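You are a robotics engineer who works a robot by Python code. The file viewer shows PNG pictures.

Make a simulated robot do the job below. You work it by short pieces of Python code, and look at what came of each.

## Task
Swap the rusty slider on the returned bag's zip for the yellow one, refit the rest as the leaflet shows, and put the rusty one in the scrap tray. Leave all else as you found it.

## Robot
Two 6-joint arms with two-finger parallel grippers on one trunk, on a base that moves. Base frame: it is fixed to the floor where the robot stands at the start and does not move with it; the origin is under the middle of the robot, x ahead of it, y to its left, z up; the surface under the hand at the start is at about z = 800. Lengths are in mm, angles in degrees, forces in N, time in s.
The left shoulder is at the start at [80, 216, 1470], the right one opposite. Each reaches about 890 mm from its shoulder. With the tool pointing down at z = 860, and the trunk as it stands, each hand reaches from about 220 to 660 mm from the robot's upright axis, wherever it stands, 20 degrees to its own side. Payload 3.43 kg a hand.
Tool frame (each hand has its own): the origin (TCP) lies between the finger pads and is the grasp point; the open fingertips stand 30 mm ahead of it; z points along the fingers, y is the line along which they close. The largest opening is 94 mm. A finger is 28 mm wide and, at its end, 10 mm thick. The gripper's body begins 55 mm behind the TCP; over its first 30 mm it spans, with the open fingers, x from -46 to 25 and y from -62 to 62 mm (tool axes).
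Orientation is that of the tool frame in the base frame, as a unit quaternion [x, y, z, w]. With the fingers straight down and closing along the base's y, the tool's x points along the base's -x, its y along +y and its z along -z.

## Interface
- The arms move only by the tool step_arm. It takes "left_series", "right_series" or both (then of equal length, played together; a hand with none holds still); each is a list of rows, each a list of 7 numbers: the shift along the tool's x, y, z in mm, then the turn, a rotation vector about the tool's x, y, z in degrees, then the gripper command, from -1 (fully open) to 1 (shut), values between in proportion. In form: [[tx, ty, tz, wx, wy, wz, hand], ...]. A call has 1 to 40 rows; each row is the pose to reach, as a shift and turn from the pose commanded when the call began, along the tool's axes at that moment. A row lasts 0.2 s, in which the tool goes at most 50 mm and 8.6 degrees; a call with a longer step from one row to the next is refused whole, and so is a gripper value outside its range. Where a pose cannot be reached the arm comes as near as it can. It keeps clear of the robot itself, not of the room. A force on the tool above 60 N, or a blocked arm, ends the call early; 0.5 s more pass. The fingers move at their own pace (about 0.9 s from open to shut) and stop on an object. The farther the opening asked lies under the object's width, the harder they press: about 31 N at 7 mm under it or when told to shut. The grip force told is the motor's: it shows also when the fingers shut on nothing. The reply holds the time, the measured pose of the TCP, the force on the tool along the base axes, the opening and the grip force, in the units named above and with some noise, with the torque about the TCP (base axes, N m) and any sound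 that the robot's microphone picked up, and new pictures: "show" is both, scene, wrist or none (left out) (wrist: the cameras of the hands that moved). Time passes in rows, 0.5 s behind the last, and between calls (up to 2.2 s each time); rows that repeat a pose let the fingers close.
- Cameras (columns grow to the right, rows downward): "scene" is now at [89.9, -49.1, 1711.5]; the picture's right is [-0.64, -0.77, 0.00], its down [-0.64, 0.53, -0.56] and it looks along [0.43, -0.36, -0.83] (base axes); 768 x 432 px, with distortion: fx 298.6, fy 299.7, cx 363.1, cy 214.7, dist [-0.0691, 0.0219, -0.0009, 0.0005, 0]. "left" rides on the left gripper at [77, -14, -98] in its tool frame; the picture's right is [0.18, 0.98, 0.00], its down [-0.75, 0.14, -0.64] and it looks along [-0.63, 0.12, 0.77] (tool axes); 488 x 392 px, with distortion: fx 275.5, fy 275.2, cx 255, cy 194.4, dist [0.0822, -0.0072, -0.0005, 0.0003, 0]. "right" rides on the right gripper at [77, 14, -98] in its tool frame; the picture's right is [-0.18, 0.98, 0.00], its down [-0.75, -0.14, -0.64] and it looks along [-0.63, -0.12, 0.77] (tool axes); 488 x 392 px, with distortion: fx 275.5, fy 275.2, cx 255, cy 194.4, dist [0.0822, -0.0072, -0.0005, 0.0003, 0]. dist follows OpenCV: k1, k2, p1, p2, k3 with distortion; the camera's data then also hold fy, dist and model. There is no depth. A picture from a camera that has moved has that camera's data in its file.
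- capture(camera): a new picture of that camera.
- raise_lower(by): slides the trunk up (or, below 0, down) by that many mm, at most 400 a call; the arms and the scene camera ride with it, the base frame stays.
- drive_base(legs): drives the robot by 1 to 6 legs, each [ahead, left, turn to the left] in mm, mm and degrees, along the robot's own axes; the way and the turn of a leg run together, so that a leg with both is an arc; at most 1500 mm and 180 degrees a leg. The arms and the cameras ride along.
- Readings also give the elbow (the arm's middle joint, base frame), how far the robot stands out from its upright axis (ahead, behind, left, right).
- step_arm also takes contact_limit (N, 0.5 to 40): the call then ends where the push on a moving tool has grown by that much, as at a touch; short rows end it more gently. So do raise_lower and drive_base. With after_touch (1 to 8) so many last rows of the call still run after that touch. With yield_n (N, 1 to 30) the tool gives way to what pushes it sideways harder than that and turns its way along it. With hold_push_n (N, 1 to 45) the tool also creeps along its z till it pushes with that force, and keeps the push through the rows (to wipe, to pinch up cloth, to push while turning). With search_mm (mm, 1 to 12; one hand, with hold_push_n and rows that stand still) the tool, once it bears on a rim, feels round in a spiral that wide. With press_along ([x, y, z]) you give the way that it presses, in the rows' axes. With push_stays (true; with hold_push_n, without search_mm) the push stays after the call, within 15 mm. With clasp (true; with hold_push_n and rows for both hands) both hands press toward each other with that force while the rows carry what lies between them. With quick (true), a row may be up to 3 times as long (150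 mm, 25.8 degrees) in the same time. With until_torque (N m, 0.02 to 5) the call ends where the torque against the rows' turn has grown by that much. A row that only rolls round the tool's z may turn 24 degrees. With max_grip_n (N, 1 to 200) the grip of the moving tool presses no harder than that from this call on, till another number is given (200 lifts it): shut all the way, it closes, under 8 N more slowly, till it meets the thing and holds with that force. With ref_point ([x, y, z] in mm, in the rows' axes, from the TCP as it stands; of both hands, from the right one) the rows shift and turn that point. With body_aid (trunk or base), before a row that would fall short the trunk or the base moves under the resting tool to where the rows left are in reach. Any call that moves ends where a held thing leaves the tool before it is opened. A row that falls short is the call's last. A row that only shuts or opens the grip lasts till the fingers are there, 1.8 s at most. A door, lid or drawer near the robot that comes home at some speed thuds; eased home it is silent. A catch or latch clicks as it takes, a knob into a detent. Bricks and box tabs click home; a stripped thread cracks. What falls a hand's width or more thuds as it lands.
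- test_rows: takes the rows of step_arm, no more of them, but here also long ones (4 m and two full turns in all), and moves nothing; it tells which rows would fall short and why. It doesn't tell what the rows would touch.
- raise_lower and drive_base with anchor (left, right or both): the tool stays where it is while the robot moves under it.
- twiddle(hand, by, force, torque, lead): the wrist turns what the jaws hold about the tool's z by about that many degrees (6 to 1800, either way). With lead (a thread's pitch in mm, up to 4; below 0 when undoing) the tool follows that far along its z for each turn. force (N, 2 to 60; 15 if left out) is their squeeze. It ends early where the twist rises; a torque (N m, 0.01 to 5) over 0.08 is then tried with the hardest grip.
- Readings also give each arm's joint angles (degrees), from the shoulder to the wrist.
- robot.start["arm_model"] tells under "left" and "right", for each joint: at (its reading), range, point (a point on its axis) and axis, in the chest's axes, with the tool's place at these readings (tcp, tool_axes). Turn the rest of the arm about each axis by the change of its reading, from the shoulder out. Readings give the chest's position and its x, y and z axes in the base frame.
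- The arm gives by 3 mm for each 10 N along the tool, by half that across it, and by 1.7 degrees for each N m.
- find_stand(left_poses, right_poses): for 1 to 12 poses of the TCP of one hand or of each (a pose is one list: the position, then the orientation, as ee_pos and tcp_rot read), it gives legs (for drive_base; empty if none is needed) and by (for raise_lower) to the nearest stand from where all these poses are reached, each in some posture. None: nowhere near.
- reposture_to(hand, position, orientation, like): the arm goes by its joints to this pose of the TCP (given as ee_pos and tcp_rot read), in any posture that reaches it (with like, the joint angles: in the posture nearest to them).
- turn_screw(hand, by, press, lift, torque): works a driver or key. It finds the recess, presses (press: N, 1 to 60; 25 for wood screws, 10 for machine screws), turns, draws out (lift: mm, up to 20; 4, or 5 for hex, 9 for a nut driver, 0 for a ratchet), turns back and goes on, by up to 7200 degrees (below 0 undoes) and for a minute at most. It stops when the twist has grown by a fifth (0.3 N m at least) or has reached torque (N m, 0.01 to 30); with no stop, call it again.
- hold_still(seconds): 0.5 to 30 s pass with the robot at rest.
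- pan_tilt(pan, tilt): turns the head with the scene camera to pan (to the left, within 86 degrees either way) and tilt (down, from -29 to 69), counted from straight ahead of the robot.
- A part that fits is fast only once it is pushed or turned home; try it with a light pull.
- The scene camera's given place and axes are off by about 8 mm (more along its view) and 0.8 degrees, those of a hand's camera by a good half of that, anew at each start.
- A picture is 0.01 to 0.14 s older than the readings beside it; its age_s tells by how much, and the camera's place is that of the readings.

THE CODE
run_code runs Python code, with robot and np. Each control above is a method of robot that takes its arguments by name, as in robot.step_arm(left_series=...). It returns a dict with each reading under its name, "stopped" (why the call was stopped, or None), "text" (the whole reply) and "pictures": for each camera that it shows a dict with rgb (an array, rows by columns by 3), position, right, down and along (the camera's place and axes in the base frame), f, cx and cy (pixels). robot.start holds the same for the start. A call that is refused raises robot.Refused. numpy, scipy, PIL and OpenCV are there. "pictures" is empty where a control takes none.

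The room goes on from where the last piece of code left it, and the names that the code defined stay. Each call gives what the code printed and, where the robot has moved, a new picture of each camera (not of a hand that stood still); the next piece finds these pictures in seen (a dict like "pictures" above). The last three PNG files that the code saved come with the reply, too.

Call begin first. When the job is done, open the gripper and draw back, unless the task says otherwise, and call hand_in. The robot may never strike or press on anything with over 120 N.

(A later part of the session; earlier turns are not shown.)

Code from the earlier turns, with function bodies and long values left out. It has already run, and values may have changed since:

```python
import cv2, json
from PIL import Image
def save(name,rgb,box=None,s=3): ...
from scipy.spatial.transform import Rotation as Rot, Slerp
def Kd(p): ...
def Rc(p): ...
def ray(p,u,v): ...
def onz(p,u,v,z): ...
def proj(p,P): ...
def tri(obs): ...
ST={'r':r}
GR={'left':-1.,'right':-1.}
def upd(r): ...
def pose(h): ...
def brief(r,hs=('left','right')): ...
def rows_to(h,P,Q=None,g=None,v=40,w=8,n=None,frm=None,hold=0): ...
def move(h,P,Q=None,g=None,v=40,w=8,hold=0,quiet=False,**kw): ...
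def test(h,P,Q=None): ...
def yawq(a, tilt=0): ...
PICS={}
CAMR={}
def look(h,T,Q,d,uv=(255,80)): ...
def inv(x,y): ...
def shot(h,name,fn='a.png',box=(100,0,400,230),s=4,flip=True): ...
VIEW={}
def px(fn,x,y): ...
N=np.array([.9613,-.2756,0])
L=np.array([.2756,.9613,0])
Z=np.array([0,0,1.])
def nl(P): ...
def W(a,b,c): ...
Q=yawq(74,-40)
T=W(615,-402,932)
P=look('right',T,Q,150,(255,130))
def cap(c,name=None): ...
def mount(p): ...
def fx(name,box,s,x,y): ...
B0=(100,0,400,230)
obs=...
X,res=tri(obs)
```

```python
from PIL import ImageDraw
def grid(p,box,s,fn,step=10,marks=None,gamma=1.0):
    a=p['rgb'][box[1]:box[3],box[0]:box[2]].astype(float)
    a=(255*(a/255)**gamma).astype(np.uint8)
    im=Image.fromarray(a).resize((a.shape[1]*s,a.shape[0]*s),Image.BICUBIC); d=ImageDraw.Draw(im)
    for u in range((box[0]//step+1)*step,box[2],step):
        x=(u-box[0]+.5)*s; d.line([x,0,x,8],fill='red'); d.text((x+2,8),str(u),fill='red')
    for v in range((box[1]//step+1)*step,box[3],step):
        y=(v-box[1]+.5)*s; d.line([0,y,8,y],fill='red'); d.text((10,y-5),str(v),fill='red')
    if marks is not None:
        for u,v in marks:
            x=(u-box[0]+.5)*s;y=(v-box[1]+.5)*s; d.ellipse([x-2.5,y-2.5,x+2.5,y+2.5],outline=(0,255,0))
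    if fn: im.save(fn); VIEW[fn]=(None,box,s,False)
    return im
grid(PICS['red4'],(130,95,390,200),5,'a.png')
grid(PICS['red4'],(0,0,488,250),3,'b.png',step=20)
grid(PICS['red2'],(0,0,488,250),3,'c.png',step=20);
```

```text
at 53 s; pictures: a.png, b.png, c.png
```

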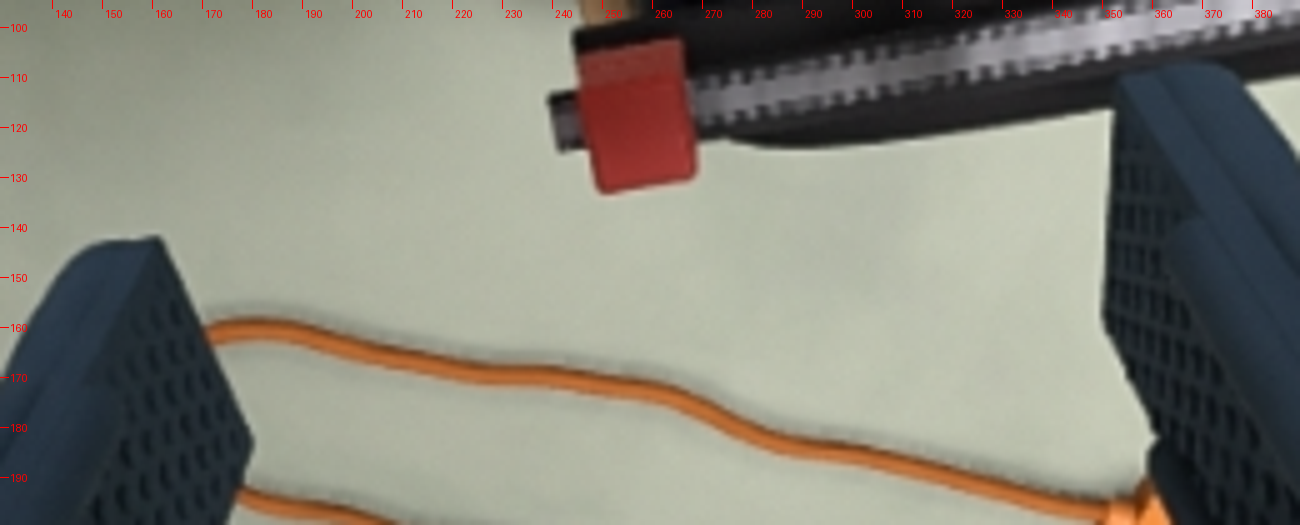

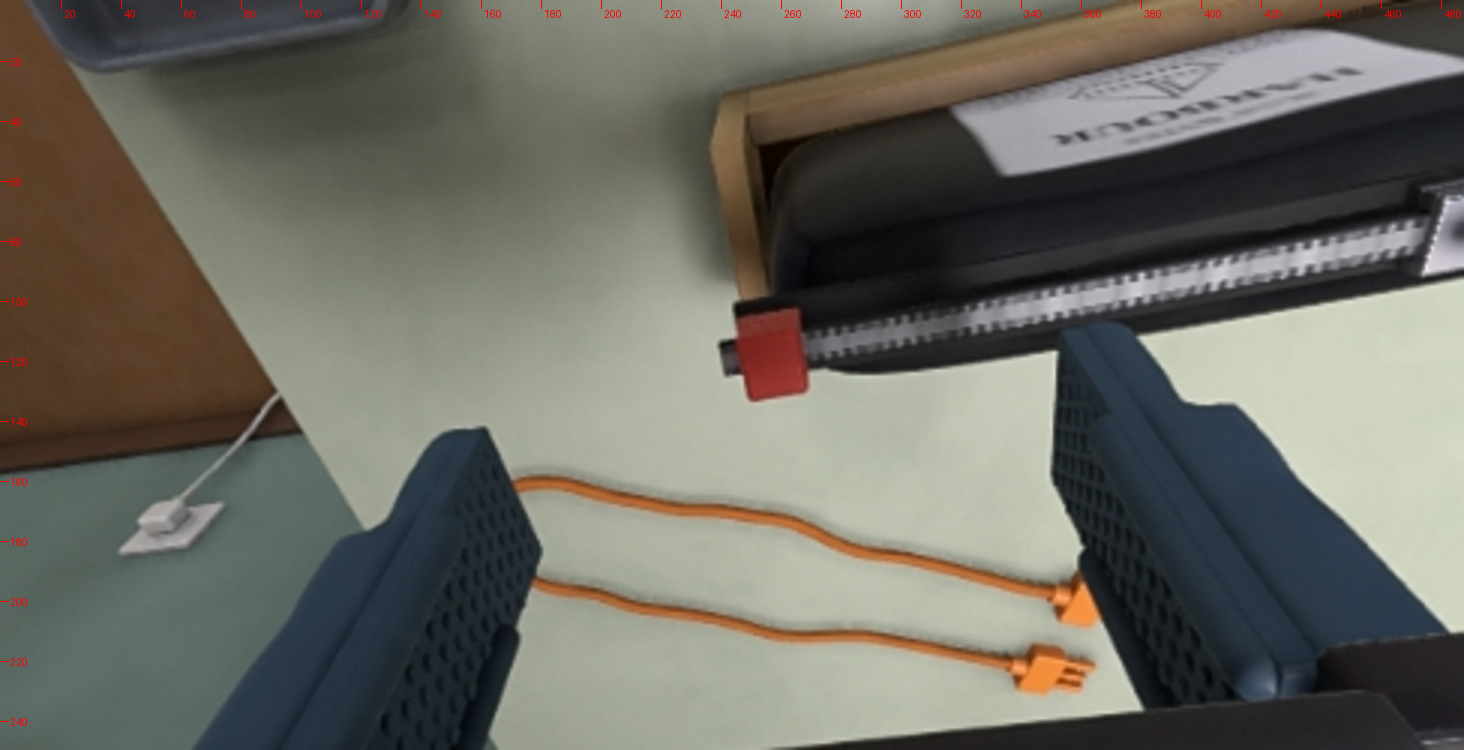

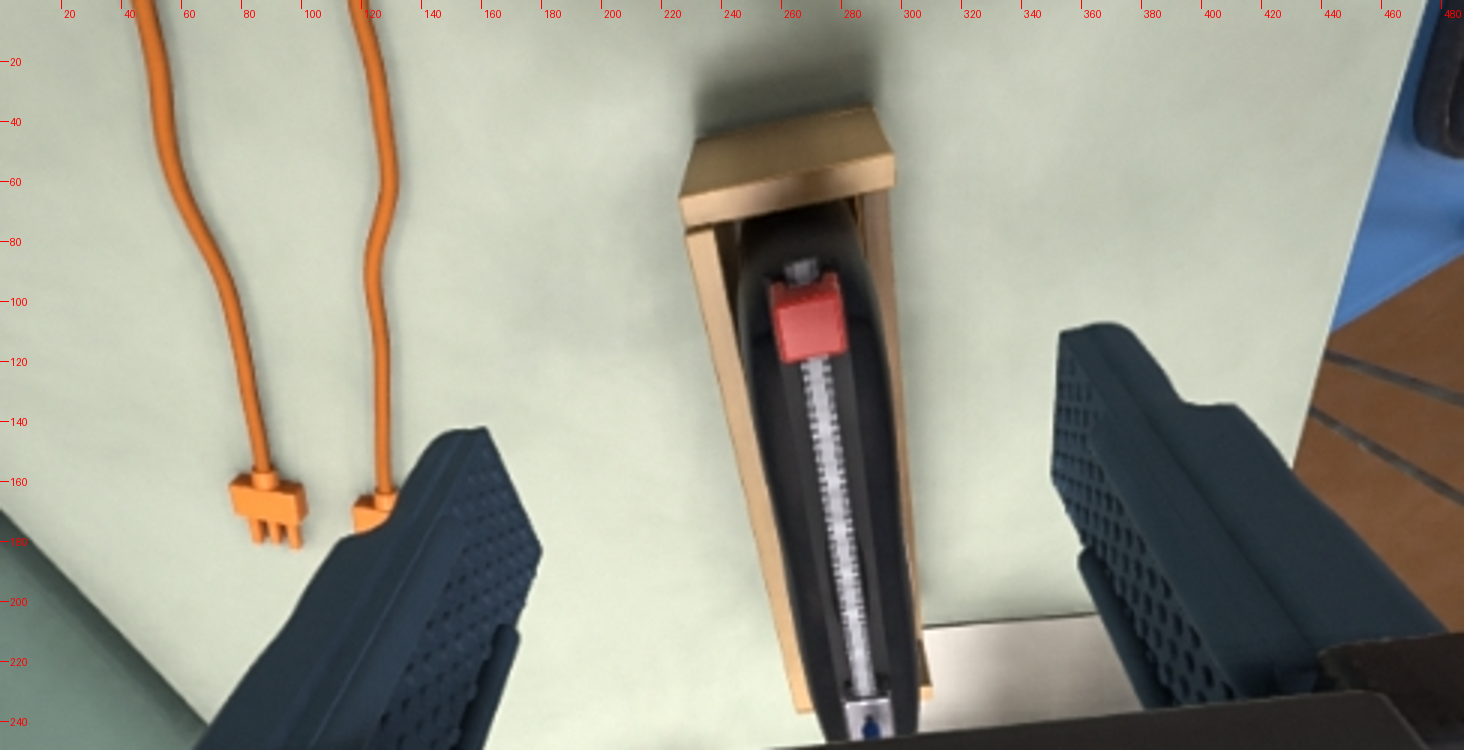

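```python
from scipy.optimize import least_squares
MN={'right':np.array([77,14,-96.5]),'left':np.array([77,-14,-96.5])}
# nominal camera rotation, averaged
CAMR['right']=Rot.from_matrix([ (PICS[k]['tR'].inv().as_matrix()@Rc(PICS[k])) for k in ('red3b','red4','red5')]+[CAMR['right']]).mean().as_matrix()
def toolpose(p,h='right'):
    R=Rc(p)@CAMR[h].T; return np.array(p['position'])-R@MN[h], Rot.from_matrix(R)
def corrected(p,m,h='right'):
    tp,R=toolpose(p,h); q=dict(p); q['position']=tp+R.apply(MN[h]+m[:3]); M=R.as_matrix()@Rot.from_rotvec(m[3:6],degrees=True).as_matrix()@CAMR[h]
    q['right'],q['down'],q['along']=M.T; return q
def toolcam(m,h='right'):
    q=dict(robot.start['pictures'][h]); q['position']=MN[h]+m[:3]; q['right'],q['down'],q['along']=(Rot.from_rotvec(m[3:6],degrees=True).as_matrix()@CAMR[h]).T; return q
B5=(180,30,340,170)
def raw(name,x,y,s=3): return PICS[name],(x+.5)/s-.5,(y+.5)/s-.5
F={'red':obs,
 'cr_far':[fx('red2',B0,4,693,657),fx('red5',B5,7,740,409),fx('red1',B0,4,697,830)],
 'cr_near':[fx('red2',B0,4,408,716),fx('red5',B5,7,230,500),fx('red4',B5,7,724,850)],
 'cr_near_in':[fx('red2',B0,4,409,673),fx('red5',B5,7,229,561),fx('red4',B5,7,645,862)],
 'plug2':[fx('red1',B0,4,297,520),fx('sl1',B0,4,654,469),raw('red4',1041,675),raw('red2',268,502)],
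 'tabcorner':[fx('red1',B0,4,908,303),fx('sl1',B0,4,1173,277)],
}
FING=[((161.6,141.7),(1,-1)),((180.3,182.9),(-1,-1)),((352.9,109.5),(1,1)),((349.9,158.1),(-1,1))]
keys=list(F)
def resid(x,usef=True):
    m=x[:6]; out=[]
    for i,k in enumerate(keys):
        for p,u,v in F[k]: out+=list((proj(corrected(p,m),x[8+3*i:11+3*i])[0]-[u,v])*(.3 if k=='plug2' else 1))
    tc=toolcam(m)
    for uv,(sx,sy) in FING: out+=list((proj(tc,[sx*x[6],sy*47.05,x[7]])[0]-uv)*(1 if usef else 1e-3))
    out+=list(m[:3]/4*.5)+list(m[3:]/.5*.5)+[(x[7]-30)/2]
    return np.array(out)
x0=np.r_[np.zeros(6),14,30,np.concatenate([tri(F[k])[0] for k in keys])]
for uf in (False,True):
    s=least_squares(resid,x0,args=(uf,)); print(s.x[:8]); print(resid(s.x,True)); print([ (k,nl(s.x[8+3*i:11+3*i])) for i,k in enumerate(keys)])
```

```text
[-46.47  15.06 -12.02   4.73  12.5    0.22  10.24  30.  ]
[ -3.47   2.88  -5.18  -0.   -12.88  -0.63  -7.62  -6.85 -13.34 -11.14  39.72  13.66  34.83  10.87  -2.68   2.56  -9.91 -17.36 -26.43  -3.04  19.16
  14.03  -9.6  -17.88 -26.15  -4.62  17.11  14.69  -0.14   2.51   3.59   1.26  -1.47   5.52   7.49  -3.97   0.06   0.8   -0.06  -0.82 -11.64 -24.73
 -16.78 -28.32 -14.09 -24.7   -9.89 -28.34  -5.81   1.88  -1.5    4.73  12.5    0.22  -0.  ]
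[('red', array([ 616.55, -394.08,  960.65])), ('cr_far', array([ 618.55, -406.08,  901.97])), ('cr_near', array([ 604.28, -444.98,  517.91])), ('cr_near_in', array([ 606.35, -428.84,  496.12])), ('plug2', array([ 906.65, -316.47,  719.99])), ('tabcorner', array([ 918.75, -616.94,  768.54]))]
[-15.55  17.97  -2.6    6.06   3.89   2.32  12.38  25.87]
[ -0.01   0.82   1.88   0.89  -5.48  -0.17  -0.59  -1.74  -3.27  -0.18  43.44   8.87  41.99   9.33  -0.44  -0.23 -14.38 -16.03 -30.89  -3.65  16.12
  14.15 -14.35 -16.48 -30.8   -5.15  13.93  15.17   1.38   1.81   2.26   1.46   0.19   3.26   4.07  -5.4    0.01   0.16  -0.01  -0.16  -5.28  -0.68
  -5.03  -2.59  -7.08  -1.31  -2.73  -0.93  -1.94   2.25  -0.33   6.06   3.89   2.32  -2.07]
[('red', array([ 616.57, -395.18,  949.69])), ('cr_far', array([ 619.35, -405.65,  899.6 ])), ('cr_near', array([ 611.  , -416.95,  799.93])), ('cr_near_in', array([ 612.75, -407.76,  797.15])), ('plug2', array([ 887.07, -326.61,  791.9 ])), ('tabcorner', array([ 922.03, -625.6 ,  814.32]))]
at 53 s; pictures: none, as the robot has not moved
```

```python
F['cr_far']=[fx('red2',B0,4,693,657),fx('red5',B5,7,230,500),fx('red1',B0,4,697,830)]
F['cr_near']=[fx('red2',B0,4,408,716),fx('red5',B5,7,740,409),fx('red4',B5,7,724,850)]
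F['cr_near_in']=[fx('red2',B0,4,409,673),fx('red4',B5,7,645,862)]
F['cr_far_in']=[fx('red2',B0,4,686,617),fx('red5',B5,7,229,561),fx('red1',B0,4,663,833)]
keys=list(F)
x0=np.r_[np.zeros(6),14,30,np.concatenate([tri(F[k])[0] for k in keys])]
for uf in (False,True):
    s=least_squares(resid,x0,args=(uf,)); print(s.x[:8]); print(resid(s.x,True)); print([ (k,nl(s.x[8+3*i:11+3*i])) for i,k in enumerate(keys)])
```

```text
[-1.47  0.83 -0.77  0.75 -0.14  0.47 13.75 30.  ]
[ 0.41  0.14 -0.63  0.58  0.03 -0.09 -0.56 -1.19  0.41  0.42  0.08  0.41  0.25  0.05 -0.4  -0.14 -0.44  0.53  1.32  0.97  0.33 -1.45 -0.63  0.6
 -0.68 -0.5   0.31  0.03 -0.15  0.07 -0.03 -0.27 -0.18 -0.03 -0.05 -0.41  0.04  0.41  0.02 -0.28  0.04  0.22  0.47 -0.05  2.34  1.11  3.04  1.04
 -2.2  -0.31 -0.85 -0.01 -0.18  0.1  -0.1   0.75 -0.14  0.47 -0.  ]
[('red', array([ 617.  , -395.08,  946.98])), ('cr_far', array([ 649.8 , -407.61,  869.11])), ('cr_near', array([ 589.24, -407.26,  869.68])), ('cr_near_in', array([ 590.27, -399.17,  869.43])), ('plug2', array([ 872.01, -303.67,  813.58])), ('tabcorner', array([ 981.68, -608.38,  804.89])), ('cr_far_in', array([ 650.14, -400.38,  870.08]))]
[-3.99  0.08  0.34  0.74  0.29  0.   13.34 29.3 ]
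[ 0.41 -0.28 -0.81  0.35 -0.32  0.56 -0.83 -1.4   0.28  0.22 -0.03  0.38  0.32  0.44 -0.01 -0.35 -0.56  0.59  1.24  0.96  0.25 -1.49 -0.71  0.67
 -0.76 -0.57  0.47  0.07 -0.25 -0.08 -0.07 -0.11 -0.17 -0.07 -0.02 -0.16  0.02  0.16 -0.09 -0.31  0.1   0.57  0.84 -0.24  0.22  0.39  0.54  0.29
 -0.42 -0.28  0.39 -0.25 -0.5   0.01  0.04  0.74  0.29  0.   -0.35]
[('red', array([ 617.08, -395.06,  947.86])), ('cr_far', array([ 649.6 , -407.38,  870.33])), ('cr_near', array([ 589.69, -407.34,  870.48])), ('cr_near_in', array([ 590.62, -399.31,  870.21])), ('plug2', array([ 869.41, -302.61,  813.17])), ('tabcorner', array([ 985.9 , -607.6 ,  802.41])), ('cr_far_in', array([ 649.88, -400.23,  871.29]))]
at 53 s; pictures: none, as the robot has not moved
```

```python
MC={'right':s.x[:6].copy()}
def cc(p,h=None):
    h=h or p.get('hand','right'); return corrected(p,MC[h],h)
def rect(p,fixed,val,ra,rb,s=10,fn=None,gamma=1.0,step=5,lines=()):
    # fixed 'z': horiz=-l, vert=n ; fixed 'n': horiz=-l, vert=z ; fixed 'l': horiz=n, vert=z
    A=np.arange(ra[0],ra[1],np.sign(ra[1]-ra[0])/s); B=np.arange(rb[0],rb[1],np.sign(rb[1]-rb[0])/s)
    a,b=np.meshgrid(A,B)
    if fixed=='z': P=b[...,None]*N+a[...,None]*L+val*Z
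    elif fixed=='n': P=val*N+a[...,None]*L+b[...,None]*Z
    else: P=a[...,None]*N+val*L+b[...,None]*Z
    uv=proj(p,P.reshape(-1,3)).reshape(P.shape[0],P.shape[1],2).astype(np.float32)
    im=cv2.remap(np.ascontiguousarray(p['rgb']).astype(np.uint8),uv[...,0],uv[...,1],cv2.INTER_CUBIC)
    im=Image.fromarray((255*(im/255.)**gamma).astype(np.uint8)); d=ImageDraw.Draw(im)
    for t in range(int(np.ceil(min(ra)/step))*step,int(max(ra)),step):
        x=abs(t-ra[0])*s; d.line([x,0,x,8],fill='red'); d.text((x+2,8),str(t),fill='yellow')
    for t in range(int(np.ceil(min(rb)/step))*step,int(max(rb)),step):
        y=abs(t-rb[0])*s; d.line([0,y,8,y],fill='red'); d.text((10,y-5),str(t),fill='yellow')
    for ax,t in lines:
        if ax=='h': y=abs(t-rb[0])*s; [d.line([x,y,x+4,y],fill=(0,255,0)) for x in range(0,im.width,12)]
        else: x=abs(t-ra[0])*s; [d.line([x,y,x,y+4],fill=(0,255,0)) for y in range(0,im.height,12)]
    if fn: im.save(fn)
    return im
def stack(ims,fn,horiz=False):
    if horiz:
        o=Image.new('RGB',(sum(i.width for i in ims),max(i.height for i in ims)));x=0
        for i in ims: o.paste(i,(x,0)); x+=i.width
    else:
        o=Image.new('RGB',(max(i.width for i in ims),sum(i.height for i in ims)));y=0
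        for i in ims: o.paste(i,(0,y)); y+=i.height
    o.save(fn)
stack([rect(cc(PICS[k]),'z',939,(-200,-420),(635,600),s=6,step=10,lines=[('h',617)]) for k in ('red2','red4','red5','red1','sl1')],'a.png')
stack([rect(cc(PICS['red1']),'n',610,(-360,-420),(960,920),s=12,gamma=.6),rect(cc(PICS['red3']),'l',-401,(590,650),(955,915),s=12,gamma=.6)],'b.png',True)
rect(cc(PICS['sl1']),'n',614,(-200,-290),(975,920),s=12,gamma=.7,fn='c.png');
```

```text
at 53 s; pictures: a.png, b.png, c.png
```

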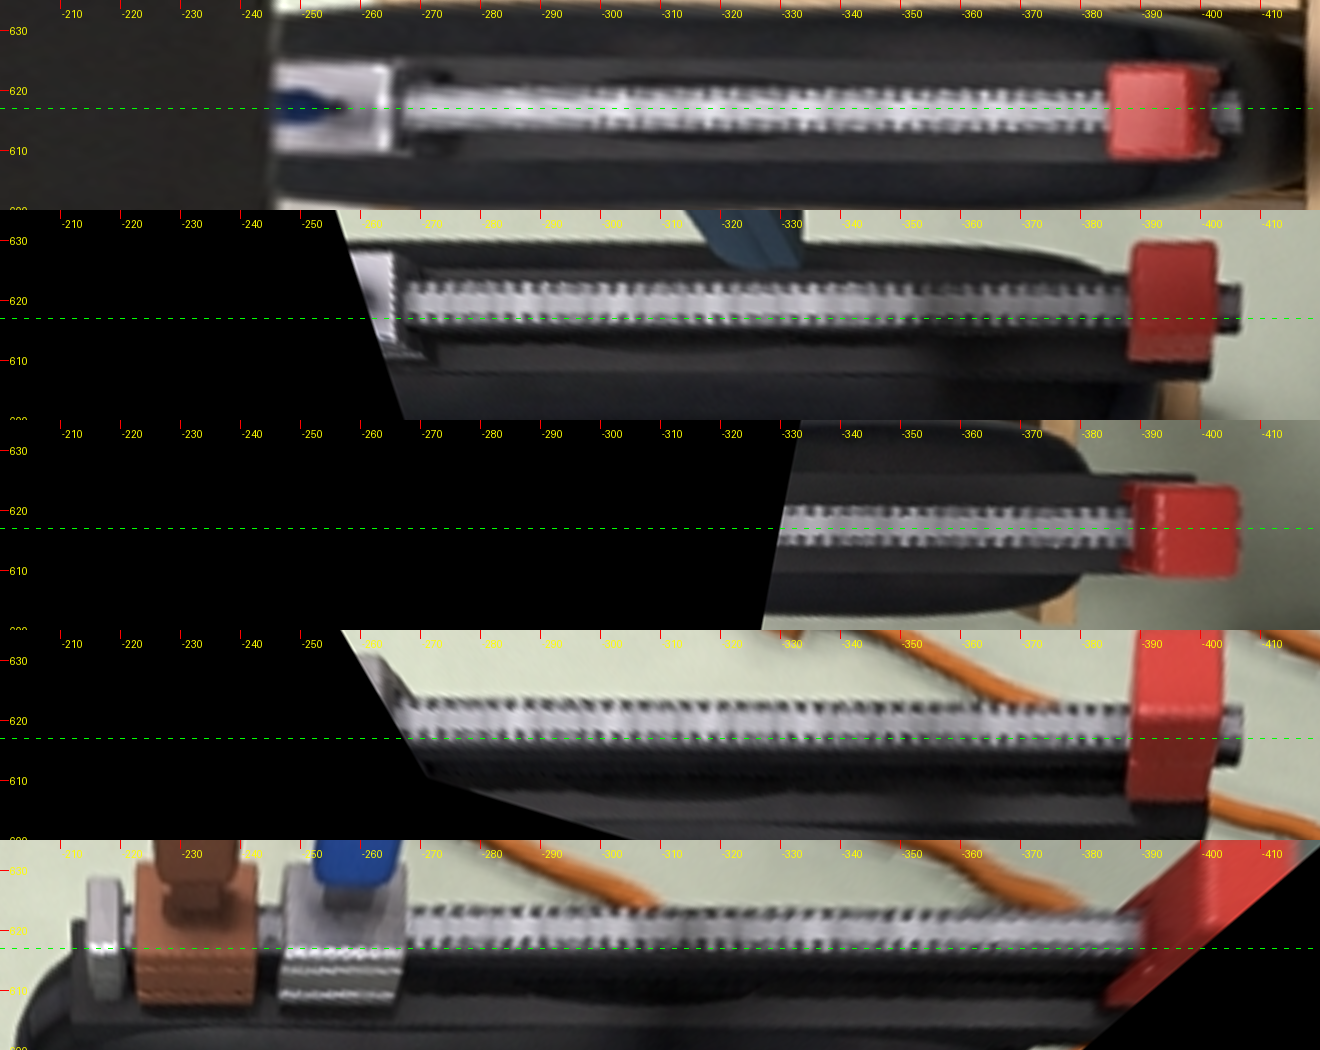

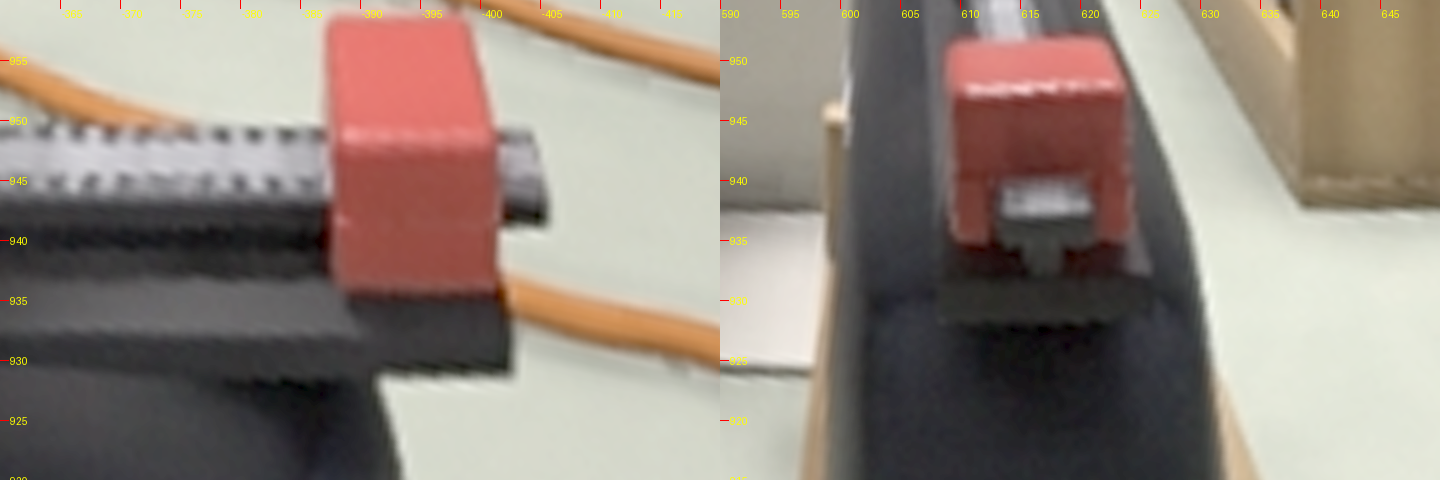

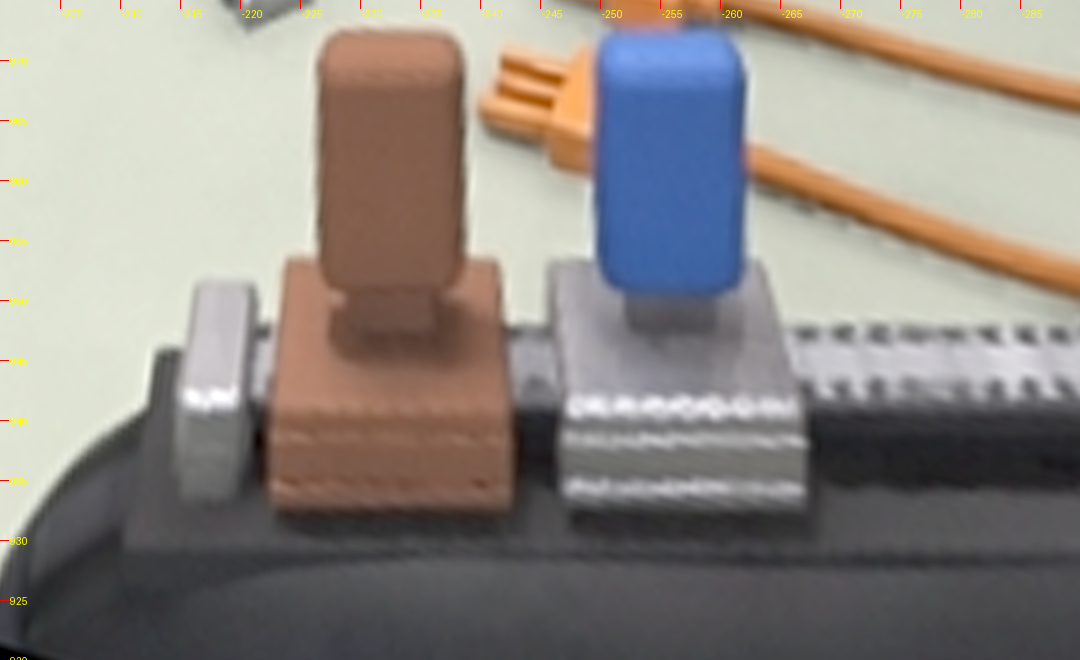

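```python
def tp(h='right'):
    return toolpose(cap(h),h)
def rep(h='right',Q=None):
    p,R=tp(h); r=ST['r']; Fv=np.array(r[h+'_force']); Tv=np.array(r[h+'_wrist_torque'])
    s=f"{h} nlz {nl(p)} F {nl(Fv)} T {nl(Tv)} open {r[h+'_opening']} gf {r[h+'_gripper_force']}"
    if Q is not None: s+=f" rot err(nlz) {nl((R*Q.inv()).as_rotvec(degrees=True))}"
    print(s)
    if r['stopped']: print('STOPPED',r['stopped'])
    for l in r['text'].split('\n'):
        if not any(l.startswith(k) for k in ('left','right','clock','trunk','robot x','stands','chest','head')): print('  >',l)
    return p,R
def go(P,Q,g=None,h='right',v=30,w=8,hold=2,it=0,tol=.3,**kw):
    for i in range(it+1):
        frm=tp(h)
        if i>0 and np.linalg.norm(frm[0]-P)<tol and np.degrees((frm[1]*Q.inv()).magnitude())<.2: break
        rows=rows_to(h,P,Q,g,v,w,frm=frm,hold=hold)
        if g is not None: GR[h]=g
        r=upd(robot.step_arm(**{h+'_series':rows},**kw))
        if r['stopped']: break
    return rep(h,Q)
def gw(mm): return 1-mm/47.
QA=yawq(74,0); QB=yawq(-106,0)
go(W(617,-395,1000),QB,g=gw(36),it=3)
shot('right','h1','a.png',box=(180,60,340,200),s=7);
```

```text
right nlz [ 617.27 -394.18  998.21] F [ 0.44 -0.08 -0.3 ] T [-0.02  0.06 -0.01] open 36.2 gf 0.0 rot err(nlz) [-0.09 -0.03 -0.  ]
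at 56 s; pictures: scene, right, a.png
```

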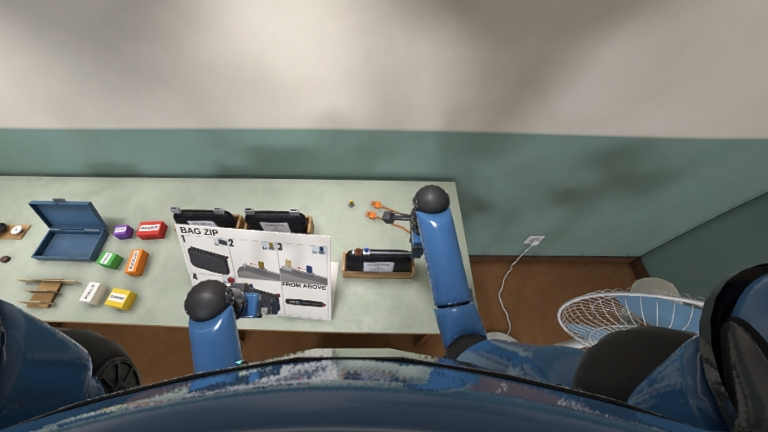

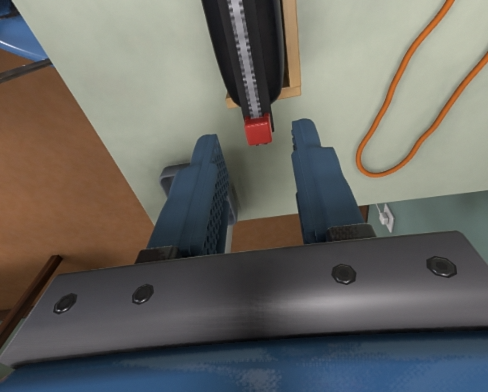

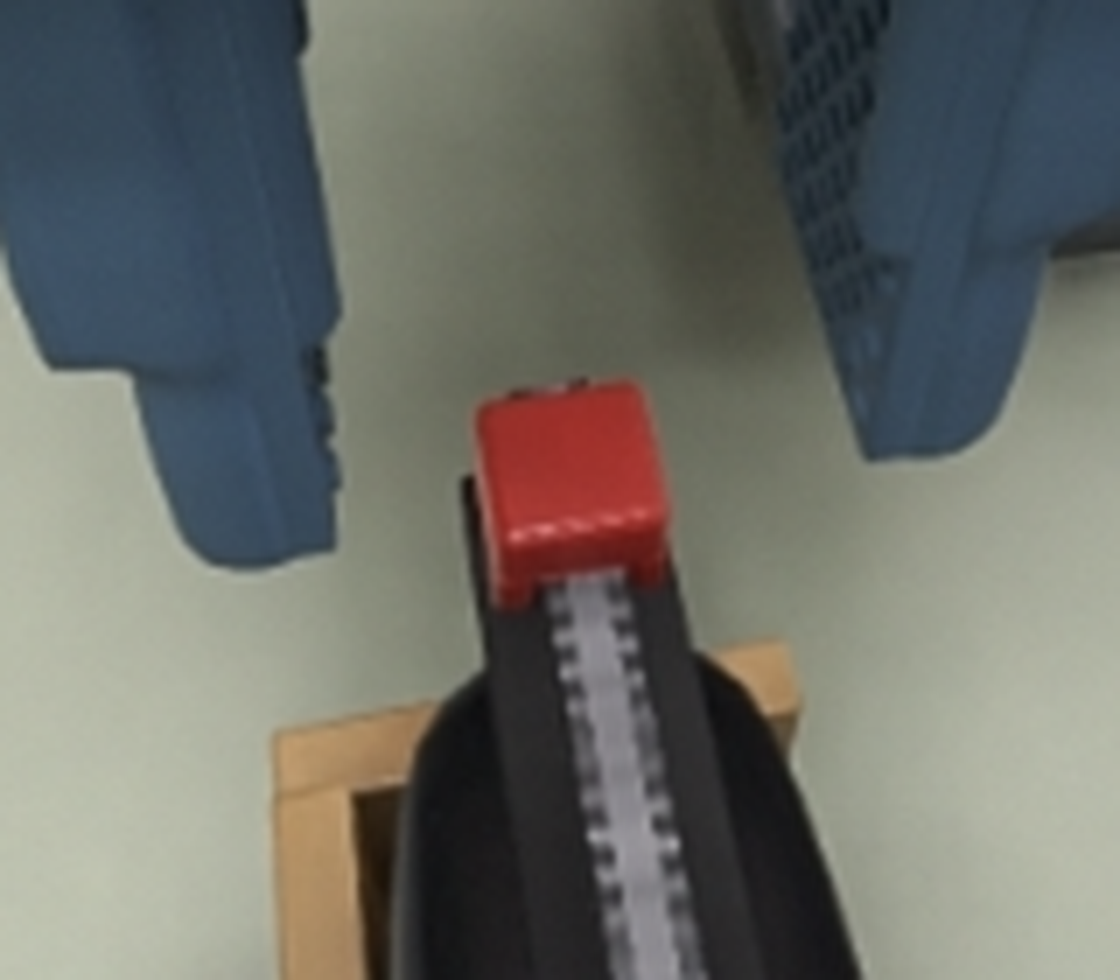

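```python
def redc(p):
    a=p['rgb'][60:200,200:330].astype(float); w=np.clip((a[...,0]-np.maximum(a[...,1],a[...,2])-50)/40,0,1)*(a[...,1]<90)
    yy,xx=np.mgrid[60:200,200:330]; return np.array([(w*xx).sum(),(w*yy).sum()])/w.sum()
RT=W(617.1,-395.1,944)
def stepd(d,g=None,h='right',n=1,hold=2,**kw):
    R=tp(h)[1]; dd=R.inv().apply(W(*d)); g=GR[h] if g is None else g; GR[h]=g
    rows=[[float(x) for x in dd*k/n]+[0,0,0,g] for k in range(1,n+1)]
    return upd(robot.step_arm(**{h+'_series':rows+[rows[-1]]*hold},**kw))
for d in [(0,0,0),(0,0,0),(1,0,0),(1,0,0),(-1,0,0),(-1,0,0),(0,1,0),(0,1,0),(0,-1,0),(0,-1,0),(0,0,1),(0,0,1),(0,0,-1),(0,0,-1)]:
    r=stepd(d); p=cap('right'); t,R=toolpose(p)
    print(d,'cam',nl(t),'read',nl(r['right_ee_pos']),'px',redc(p),'res',redc(p)-proj(cc(p),RT)[0], 'chest',r['chest position'])
```

```text
(0, 0, 0) cam [ 617.04 -394.01  998.09] read [ 618.91 -393.07  998.1 ] px [258.19 131.74] res [-0.    1.45] chest [80.7, -281.4, 1503.2]
(0, 0, 0) cam [ 616.97 -394.14  998.09] read [ 618.91 -393.07  998.1 ] px [258.19 131.52] res [-0.08  1.44] chest [80.7, -281.4, 1503.2]
(1, 0, 0) cam [ 616.97 -394.14  998.19] read [ 618.94 -393.17  998.1 ] px [258.18 131.42] res [-0.09  1.41] chest [80.7, -281.4, 1503.2]
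(1, 0, 0) cam [ 619.44 -395.92  998.56] read [ 621.   -393.82  997.9 ] px [255.11 130.32] res [1.44 2.74] chest [80.8, -281.4, 1503.2]
(-1, 0, 0) cam [ 618.2  -394.74  999.74] read [ 618.76 -392.91  997.9 ] px [256.72 131.84] res [0.67 3.68] chest [80.7, -281.3, 1503.2]
(-1, 0, 0) cam [ 618.08 -394.07  998.66] read [ 617.41 -391.84  997.5 ] px [258.36 131.74] res [1.9  1.75] chest [80.6, -281.4, 1503.2]
(0, 1, 0) cam [ 618.06 -392.72 1000.1 ] read [ 618.37 -391.56  999.  ] px [258.38 132.7 ] res [1.52 1.73] chest [80.7, -281.3, 1503.2]
(0, 1, 0) cam [ 616.47 -394.07  999.11] read [ 617.48 -390.98  998.7 ] px [259.77 132.64] res [0.7  3.41] chest [80.7, -281.3, 1503.2]
(0, -1, 0) cam [ 616.56 -394.04  999.11] read [ 617.6  -391.05  998.7 ] px [259.82 132.54] res [0.87 3.23] chest [80.7, -281.4, 1503.2]
(0, -1, 0) cam [ 616.78 -395.56  998.97] read [ 617.77 -393.08  999.2 ] px [258.74 129.86] res [0.73 2.81] chest [80.7, -281.5, 1503.2]
(0, 0, 1) cam [ 617.41 -396.6   999.01] read [ 618.22 -393.58  999.  ] px [258.61 129.07] res [1.98 3.52] chest [80.7, -281.4, 1503.2]
(0, 0, 1) cam [ 615.08 -393.87 1000.95] read [ 617.41 -393.29  999.4 ] px [260.52 129.94] res [-0.95  2.26] chest [80.7, -281.3, 1503.2]
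(0, 0, -1) cam [ 616.83 -394.52  999.96] read [ 618.89 -392.66 1000.5 ] px [258.47 130.41] res [0.16 2.48] chest [80.8, -281.4, 1503.2]
(0, 0, -1) cam [ 616.81 -394.63  998.74] read [ 617.29 -393.95  997.7 ] px [257.93 129.85] res [-0.31  1.13] chest [80.7, -281.4, 1503.2]
at 66 s; pictures: scene
```

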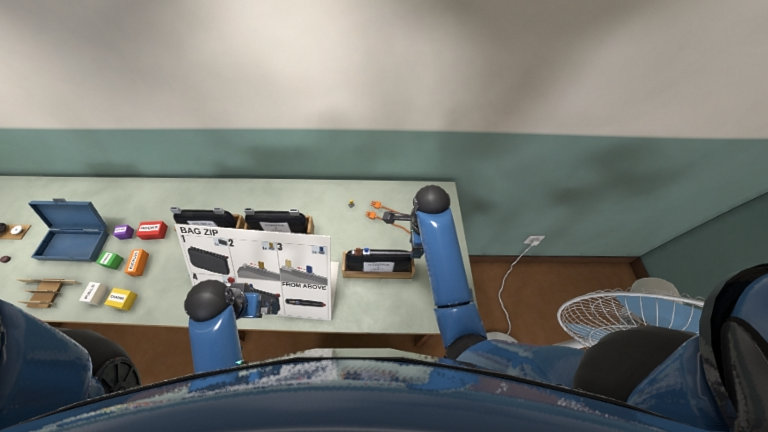

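```python
def tp(h='right'):
    p=cap(h); a,Ra=toolpose(p,h); b,Rb=pose(h)
    return (a+b)/2, Rot.concatenate([Ra,Rb]).mean()
def cc(p,h=None):
    h=h or p.get('hand','right'); q=corrected(p,MC[h],h)
    if 'tp' in p: q['position']=q['position']+(p['tp']-toolpose(p,h)[0])/2
    return q
go(W(617,-395,968),QB,v=8,contact_limit=4)
p=shot('right','h2','a.png',box=(180,90,340,230),s=7)
TC=toolcam(MC['right'])
print(proj(TC,[[0,0,20],[7,7.7,20],[7,-7.7,20],[-7,7.7,20],[-7,-7.7,20]]))
grid(p,(210,120,310,210),10,'b.png',marks=proj(TC,[[0,0,20],[7,7.7,20],[7,-7.7,20],[-7,7.7,20],[-7,-7.7,20],[13.3,18,29.3],[13.3,-18,29.3]]));
```

```text
right nlz [ 616.8  -394.03  968.53] F [ 0.95 -0.77  0.3 ] T [ 0.04 -0.04 -0.02] open 36.2 gf 0.1 rot err(nlz) [-0.03 -0.16 -0.02]
[[257.46 160.23]
 [270.71 145.45]
 [239.17 150.53]
 [274.84 169.42]
 [245.23 173.84]]
at 68 s; pictures: scene, right, a.png, b.png
```

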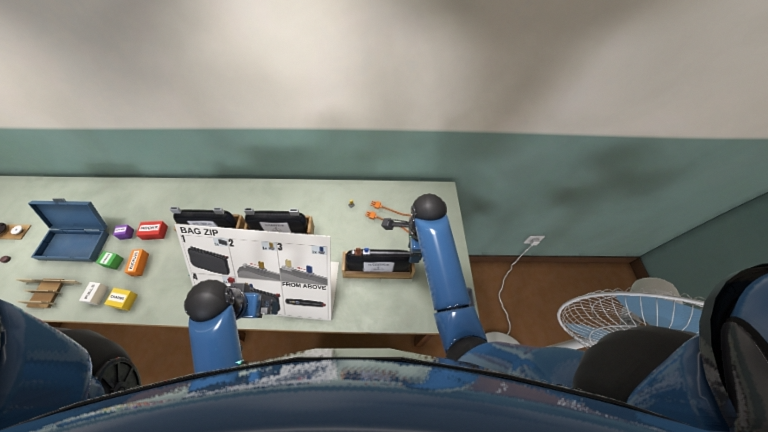

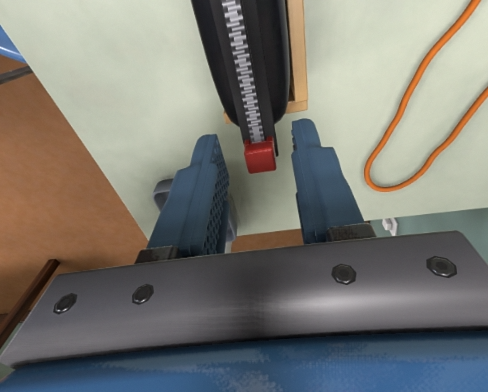

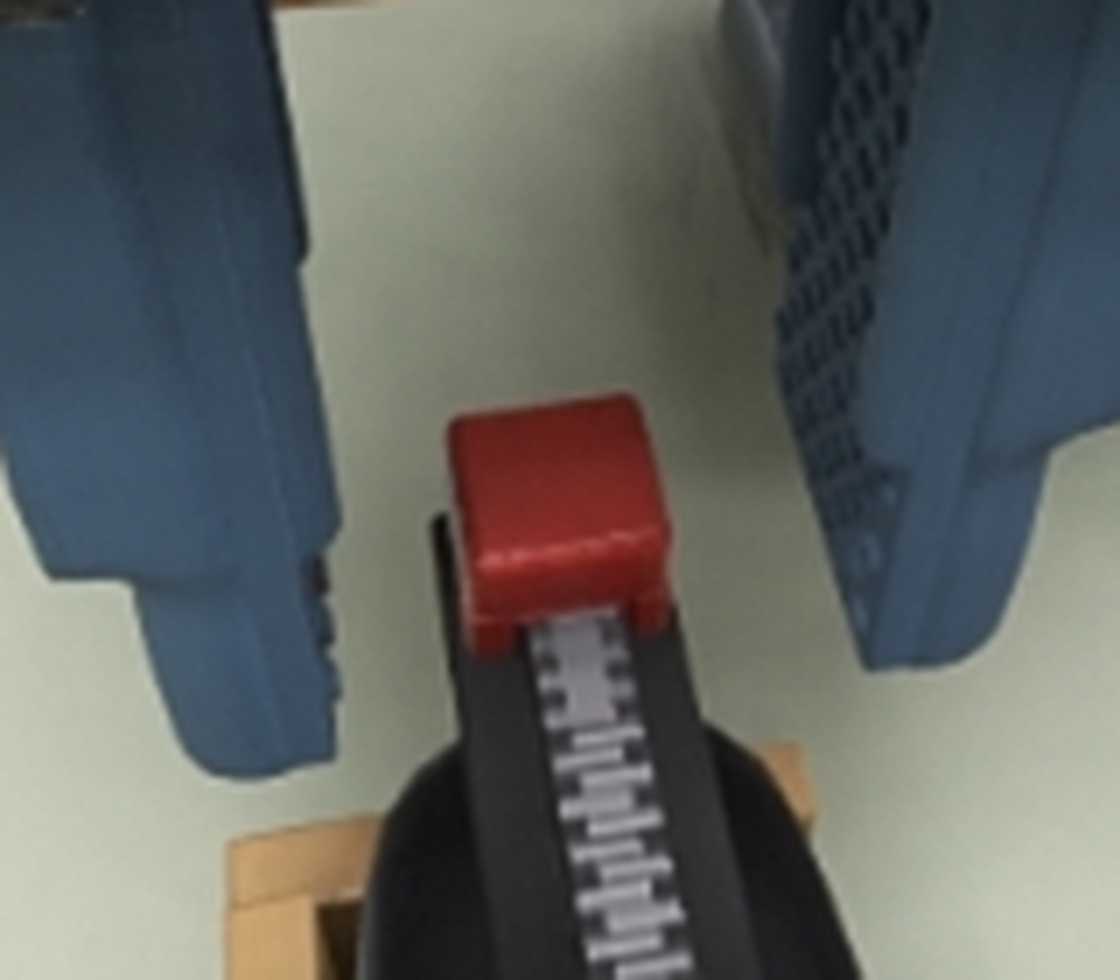

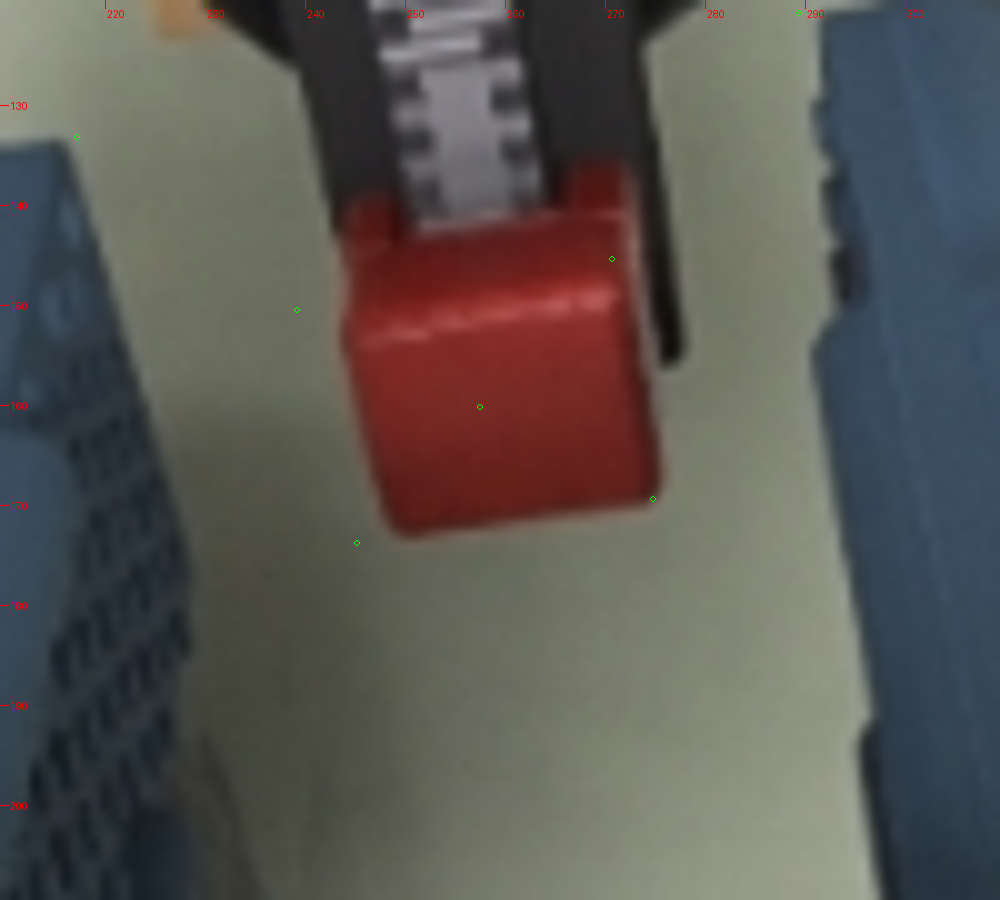

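```python
stepd((1.1,0,0)); rep()
stepd((0,0,0),g=gw(22)); stepd((0,0,0),g=1,hold=3); rep('right',QB)
p=cap('right','red_grip'); grid(p,(200,100,320,200),9,'a.png');
```

```text
right nlz [ 618.11 -394.21  968.46] F [-0.4  0.3 -0.6] T [ 0.   -0.01  0.02] open 36.2 gf 0.1
right nlz [ 617.63 -394.23  968.37] F [ 1.36 -0.03  0.6 ] T [-0.02 -0.07  0.05] open 14.1 gf 30.7 rot err(nlz) [-0.14  0.21  0.01]
at 71 s; pictures: scene, right, a.png
```

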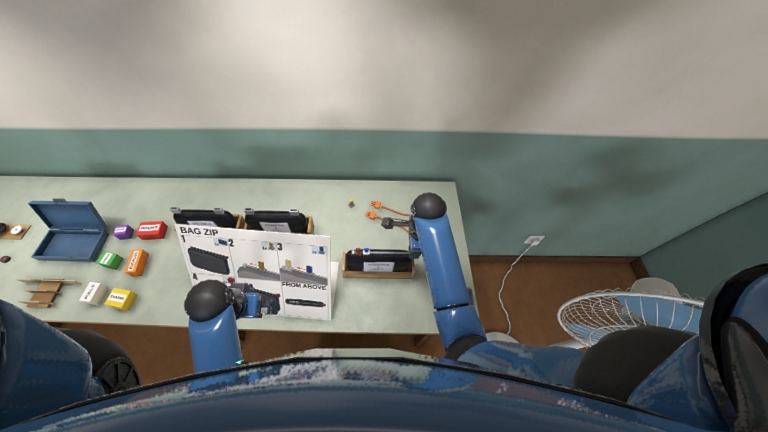

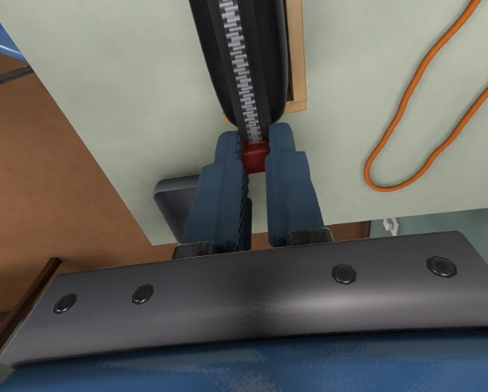

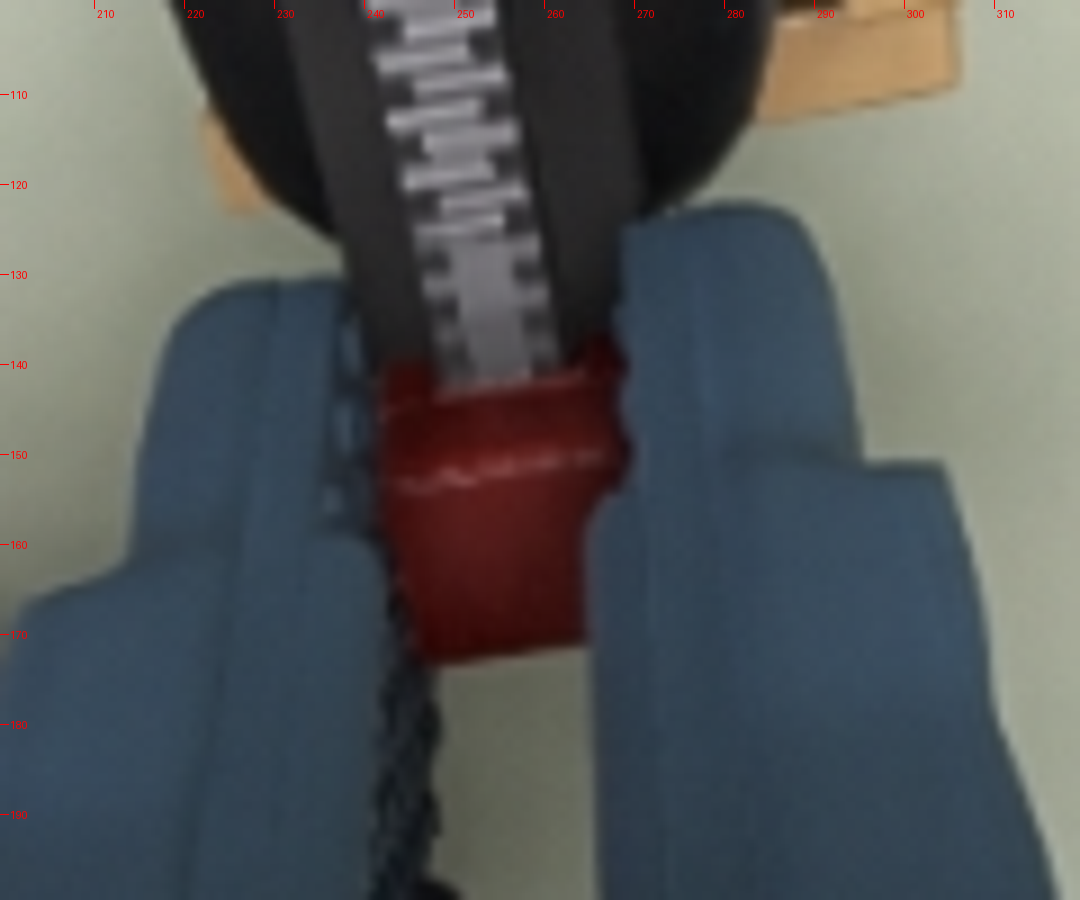

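```python
ims=[]
for i in range(4):
    r=stepd((0,0,2),n=2,hold=3); rep('right',QB)
    ims.append(grid(cap('right'),(200,60,320,200),3,None))
    if abs(r['right_force'][2])>15: break
stack(ims,'a.png',True)
```

```text
right nlz [ 617.91 -395.36  969.92] F [ 1.9  -0.81 -0.2 ] T [-0.14 -0.05  0.02] open 14.1 gf 31.2 rot err(nlz) [-0.28  0.19 -0.04]
right nlz [ 618.56 -394.54  971.79] F [ 0.66 -0.12 -0.8 ] T [-0.19 -0.03  0.  ] open 14.1 gf 31.0 rot err(nlz) [-0.33  0.36  0.01]
right nlz [ 617.98 -394.66  973.28] F [ 0.18 -0.26 -1.2 ] T [-0.1   0.    0.01] open 14.1 gf 31.5 rot err(nlz) [-0.32  0.38 -0.05]
right nlz [ 618.73 -394.38  976.79] F [-0.03  0.82 -1.2 ] T [-0.16 -0.02  0.01] open 14.1 gf 31.2 rot err(nlz) [-0.06  0.18 -0.06]
at 76 s; pictures: scene, right, a.png
```

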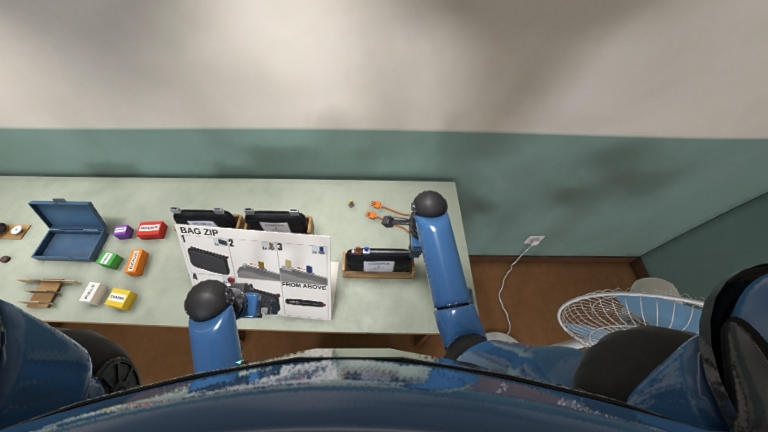

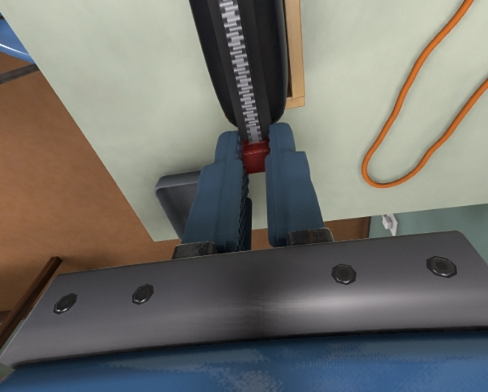

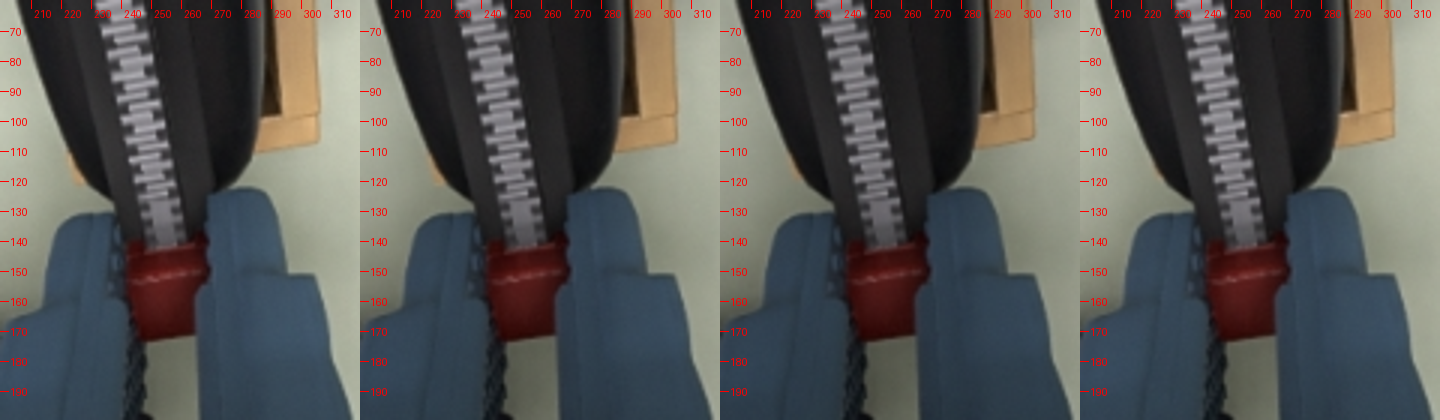

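```python
r=stepd((0,0,-8),n=4,hold=3); rep('right',QB)
r=stepd((0,0,0),g=gw(36),hold=4); rep('right',QB)
p=cap('right','h3'); stack([grid(PICS['h2'],(200,60,320,200),5,None),grid(p,(200,60,320,200),5,None)],'a.png',True)
go(W(617,-410,1020),QB,v=20)
QAt=yawq(74,-15)
go(W(617,-440,1020),yawq(-16,0))
go(W(617,-420,1010),QAt)
```

```text
right nlz [ 619.42 -393.54  968.79] F [ 0.41  0.01 -1.1 ] T [-0.03 -0.03  0.05] open 14.1 gf 31.0 rot err(nlz) [ 0.18  0.27 -0.05]
right nlz [ 619.53 -393.56  968.49] F [0.38 0.11 1.6 ] T [-0.    0.01  0.01] open 36.3 gf 0.0 rot err(nlz) [ 0.18  0.27 -0.04]
right nlz [ 615.7  -410.43 1018.37] F [ 0.06 -0.92  0.6 ] T [-0.02 -0.01 -0.01] open 36.3 gf 0.0 rot err(nlz) [-0.21 -0.   -0.01]
right nlz [ 617.7  -440.39 1021.36] F [ 0.07 -0.6   1.2 ] T [ 0.05 -0.02  0.03] open 36.3 gf 0.1 rot err(nlz) [ 0.35 -0.15 -0.04]
right nlz [ 615.94 -420.22 1009.98] F [ 0.36 -0.52  0.  ] T [-0.03 -0.02 -0.02] open 36.3 gf 0.0 rot err(nlz) [-0.33  0.08  0.15]
at 86 s; pictures: scene, right, a.png
```

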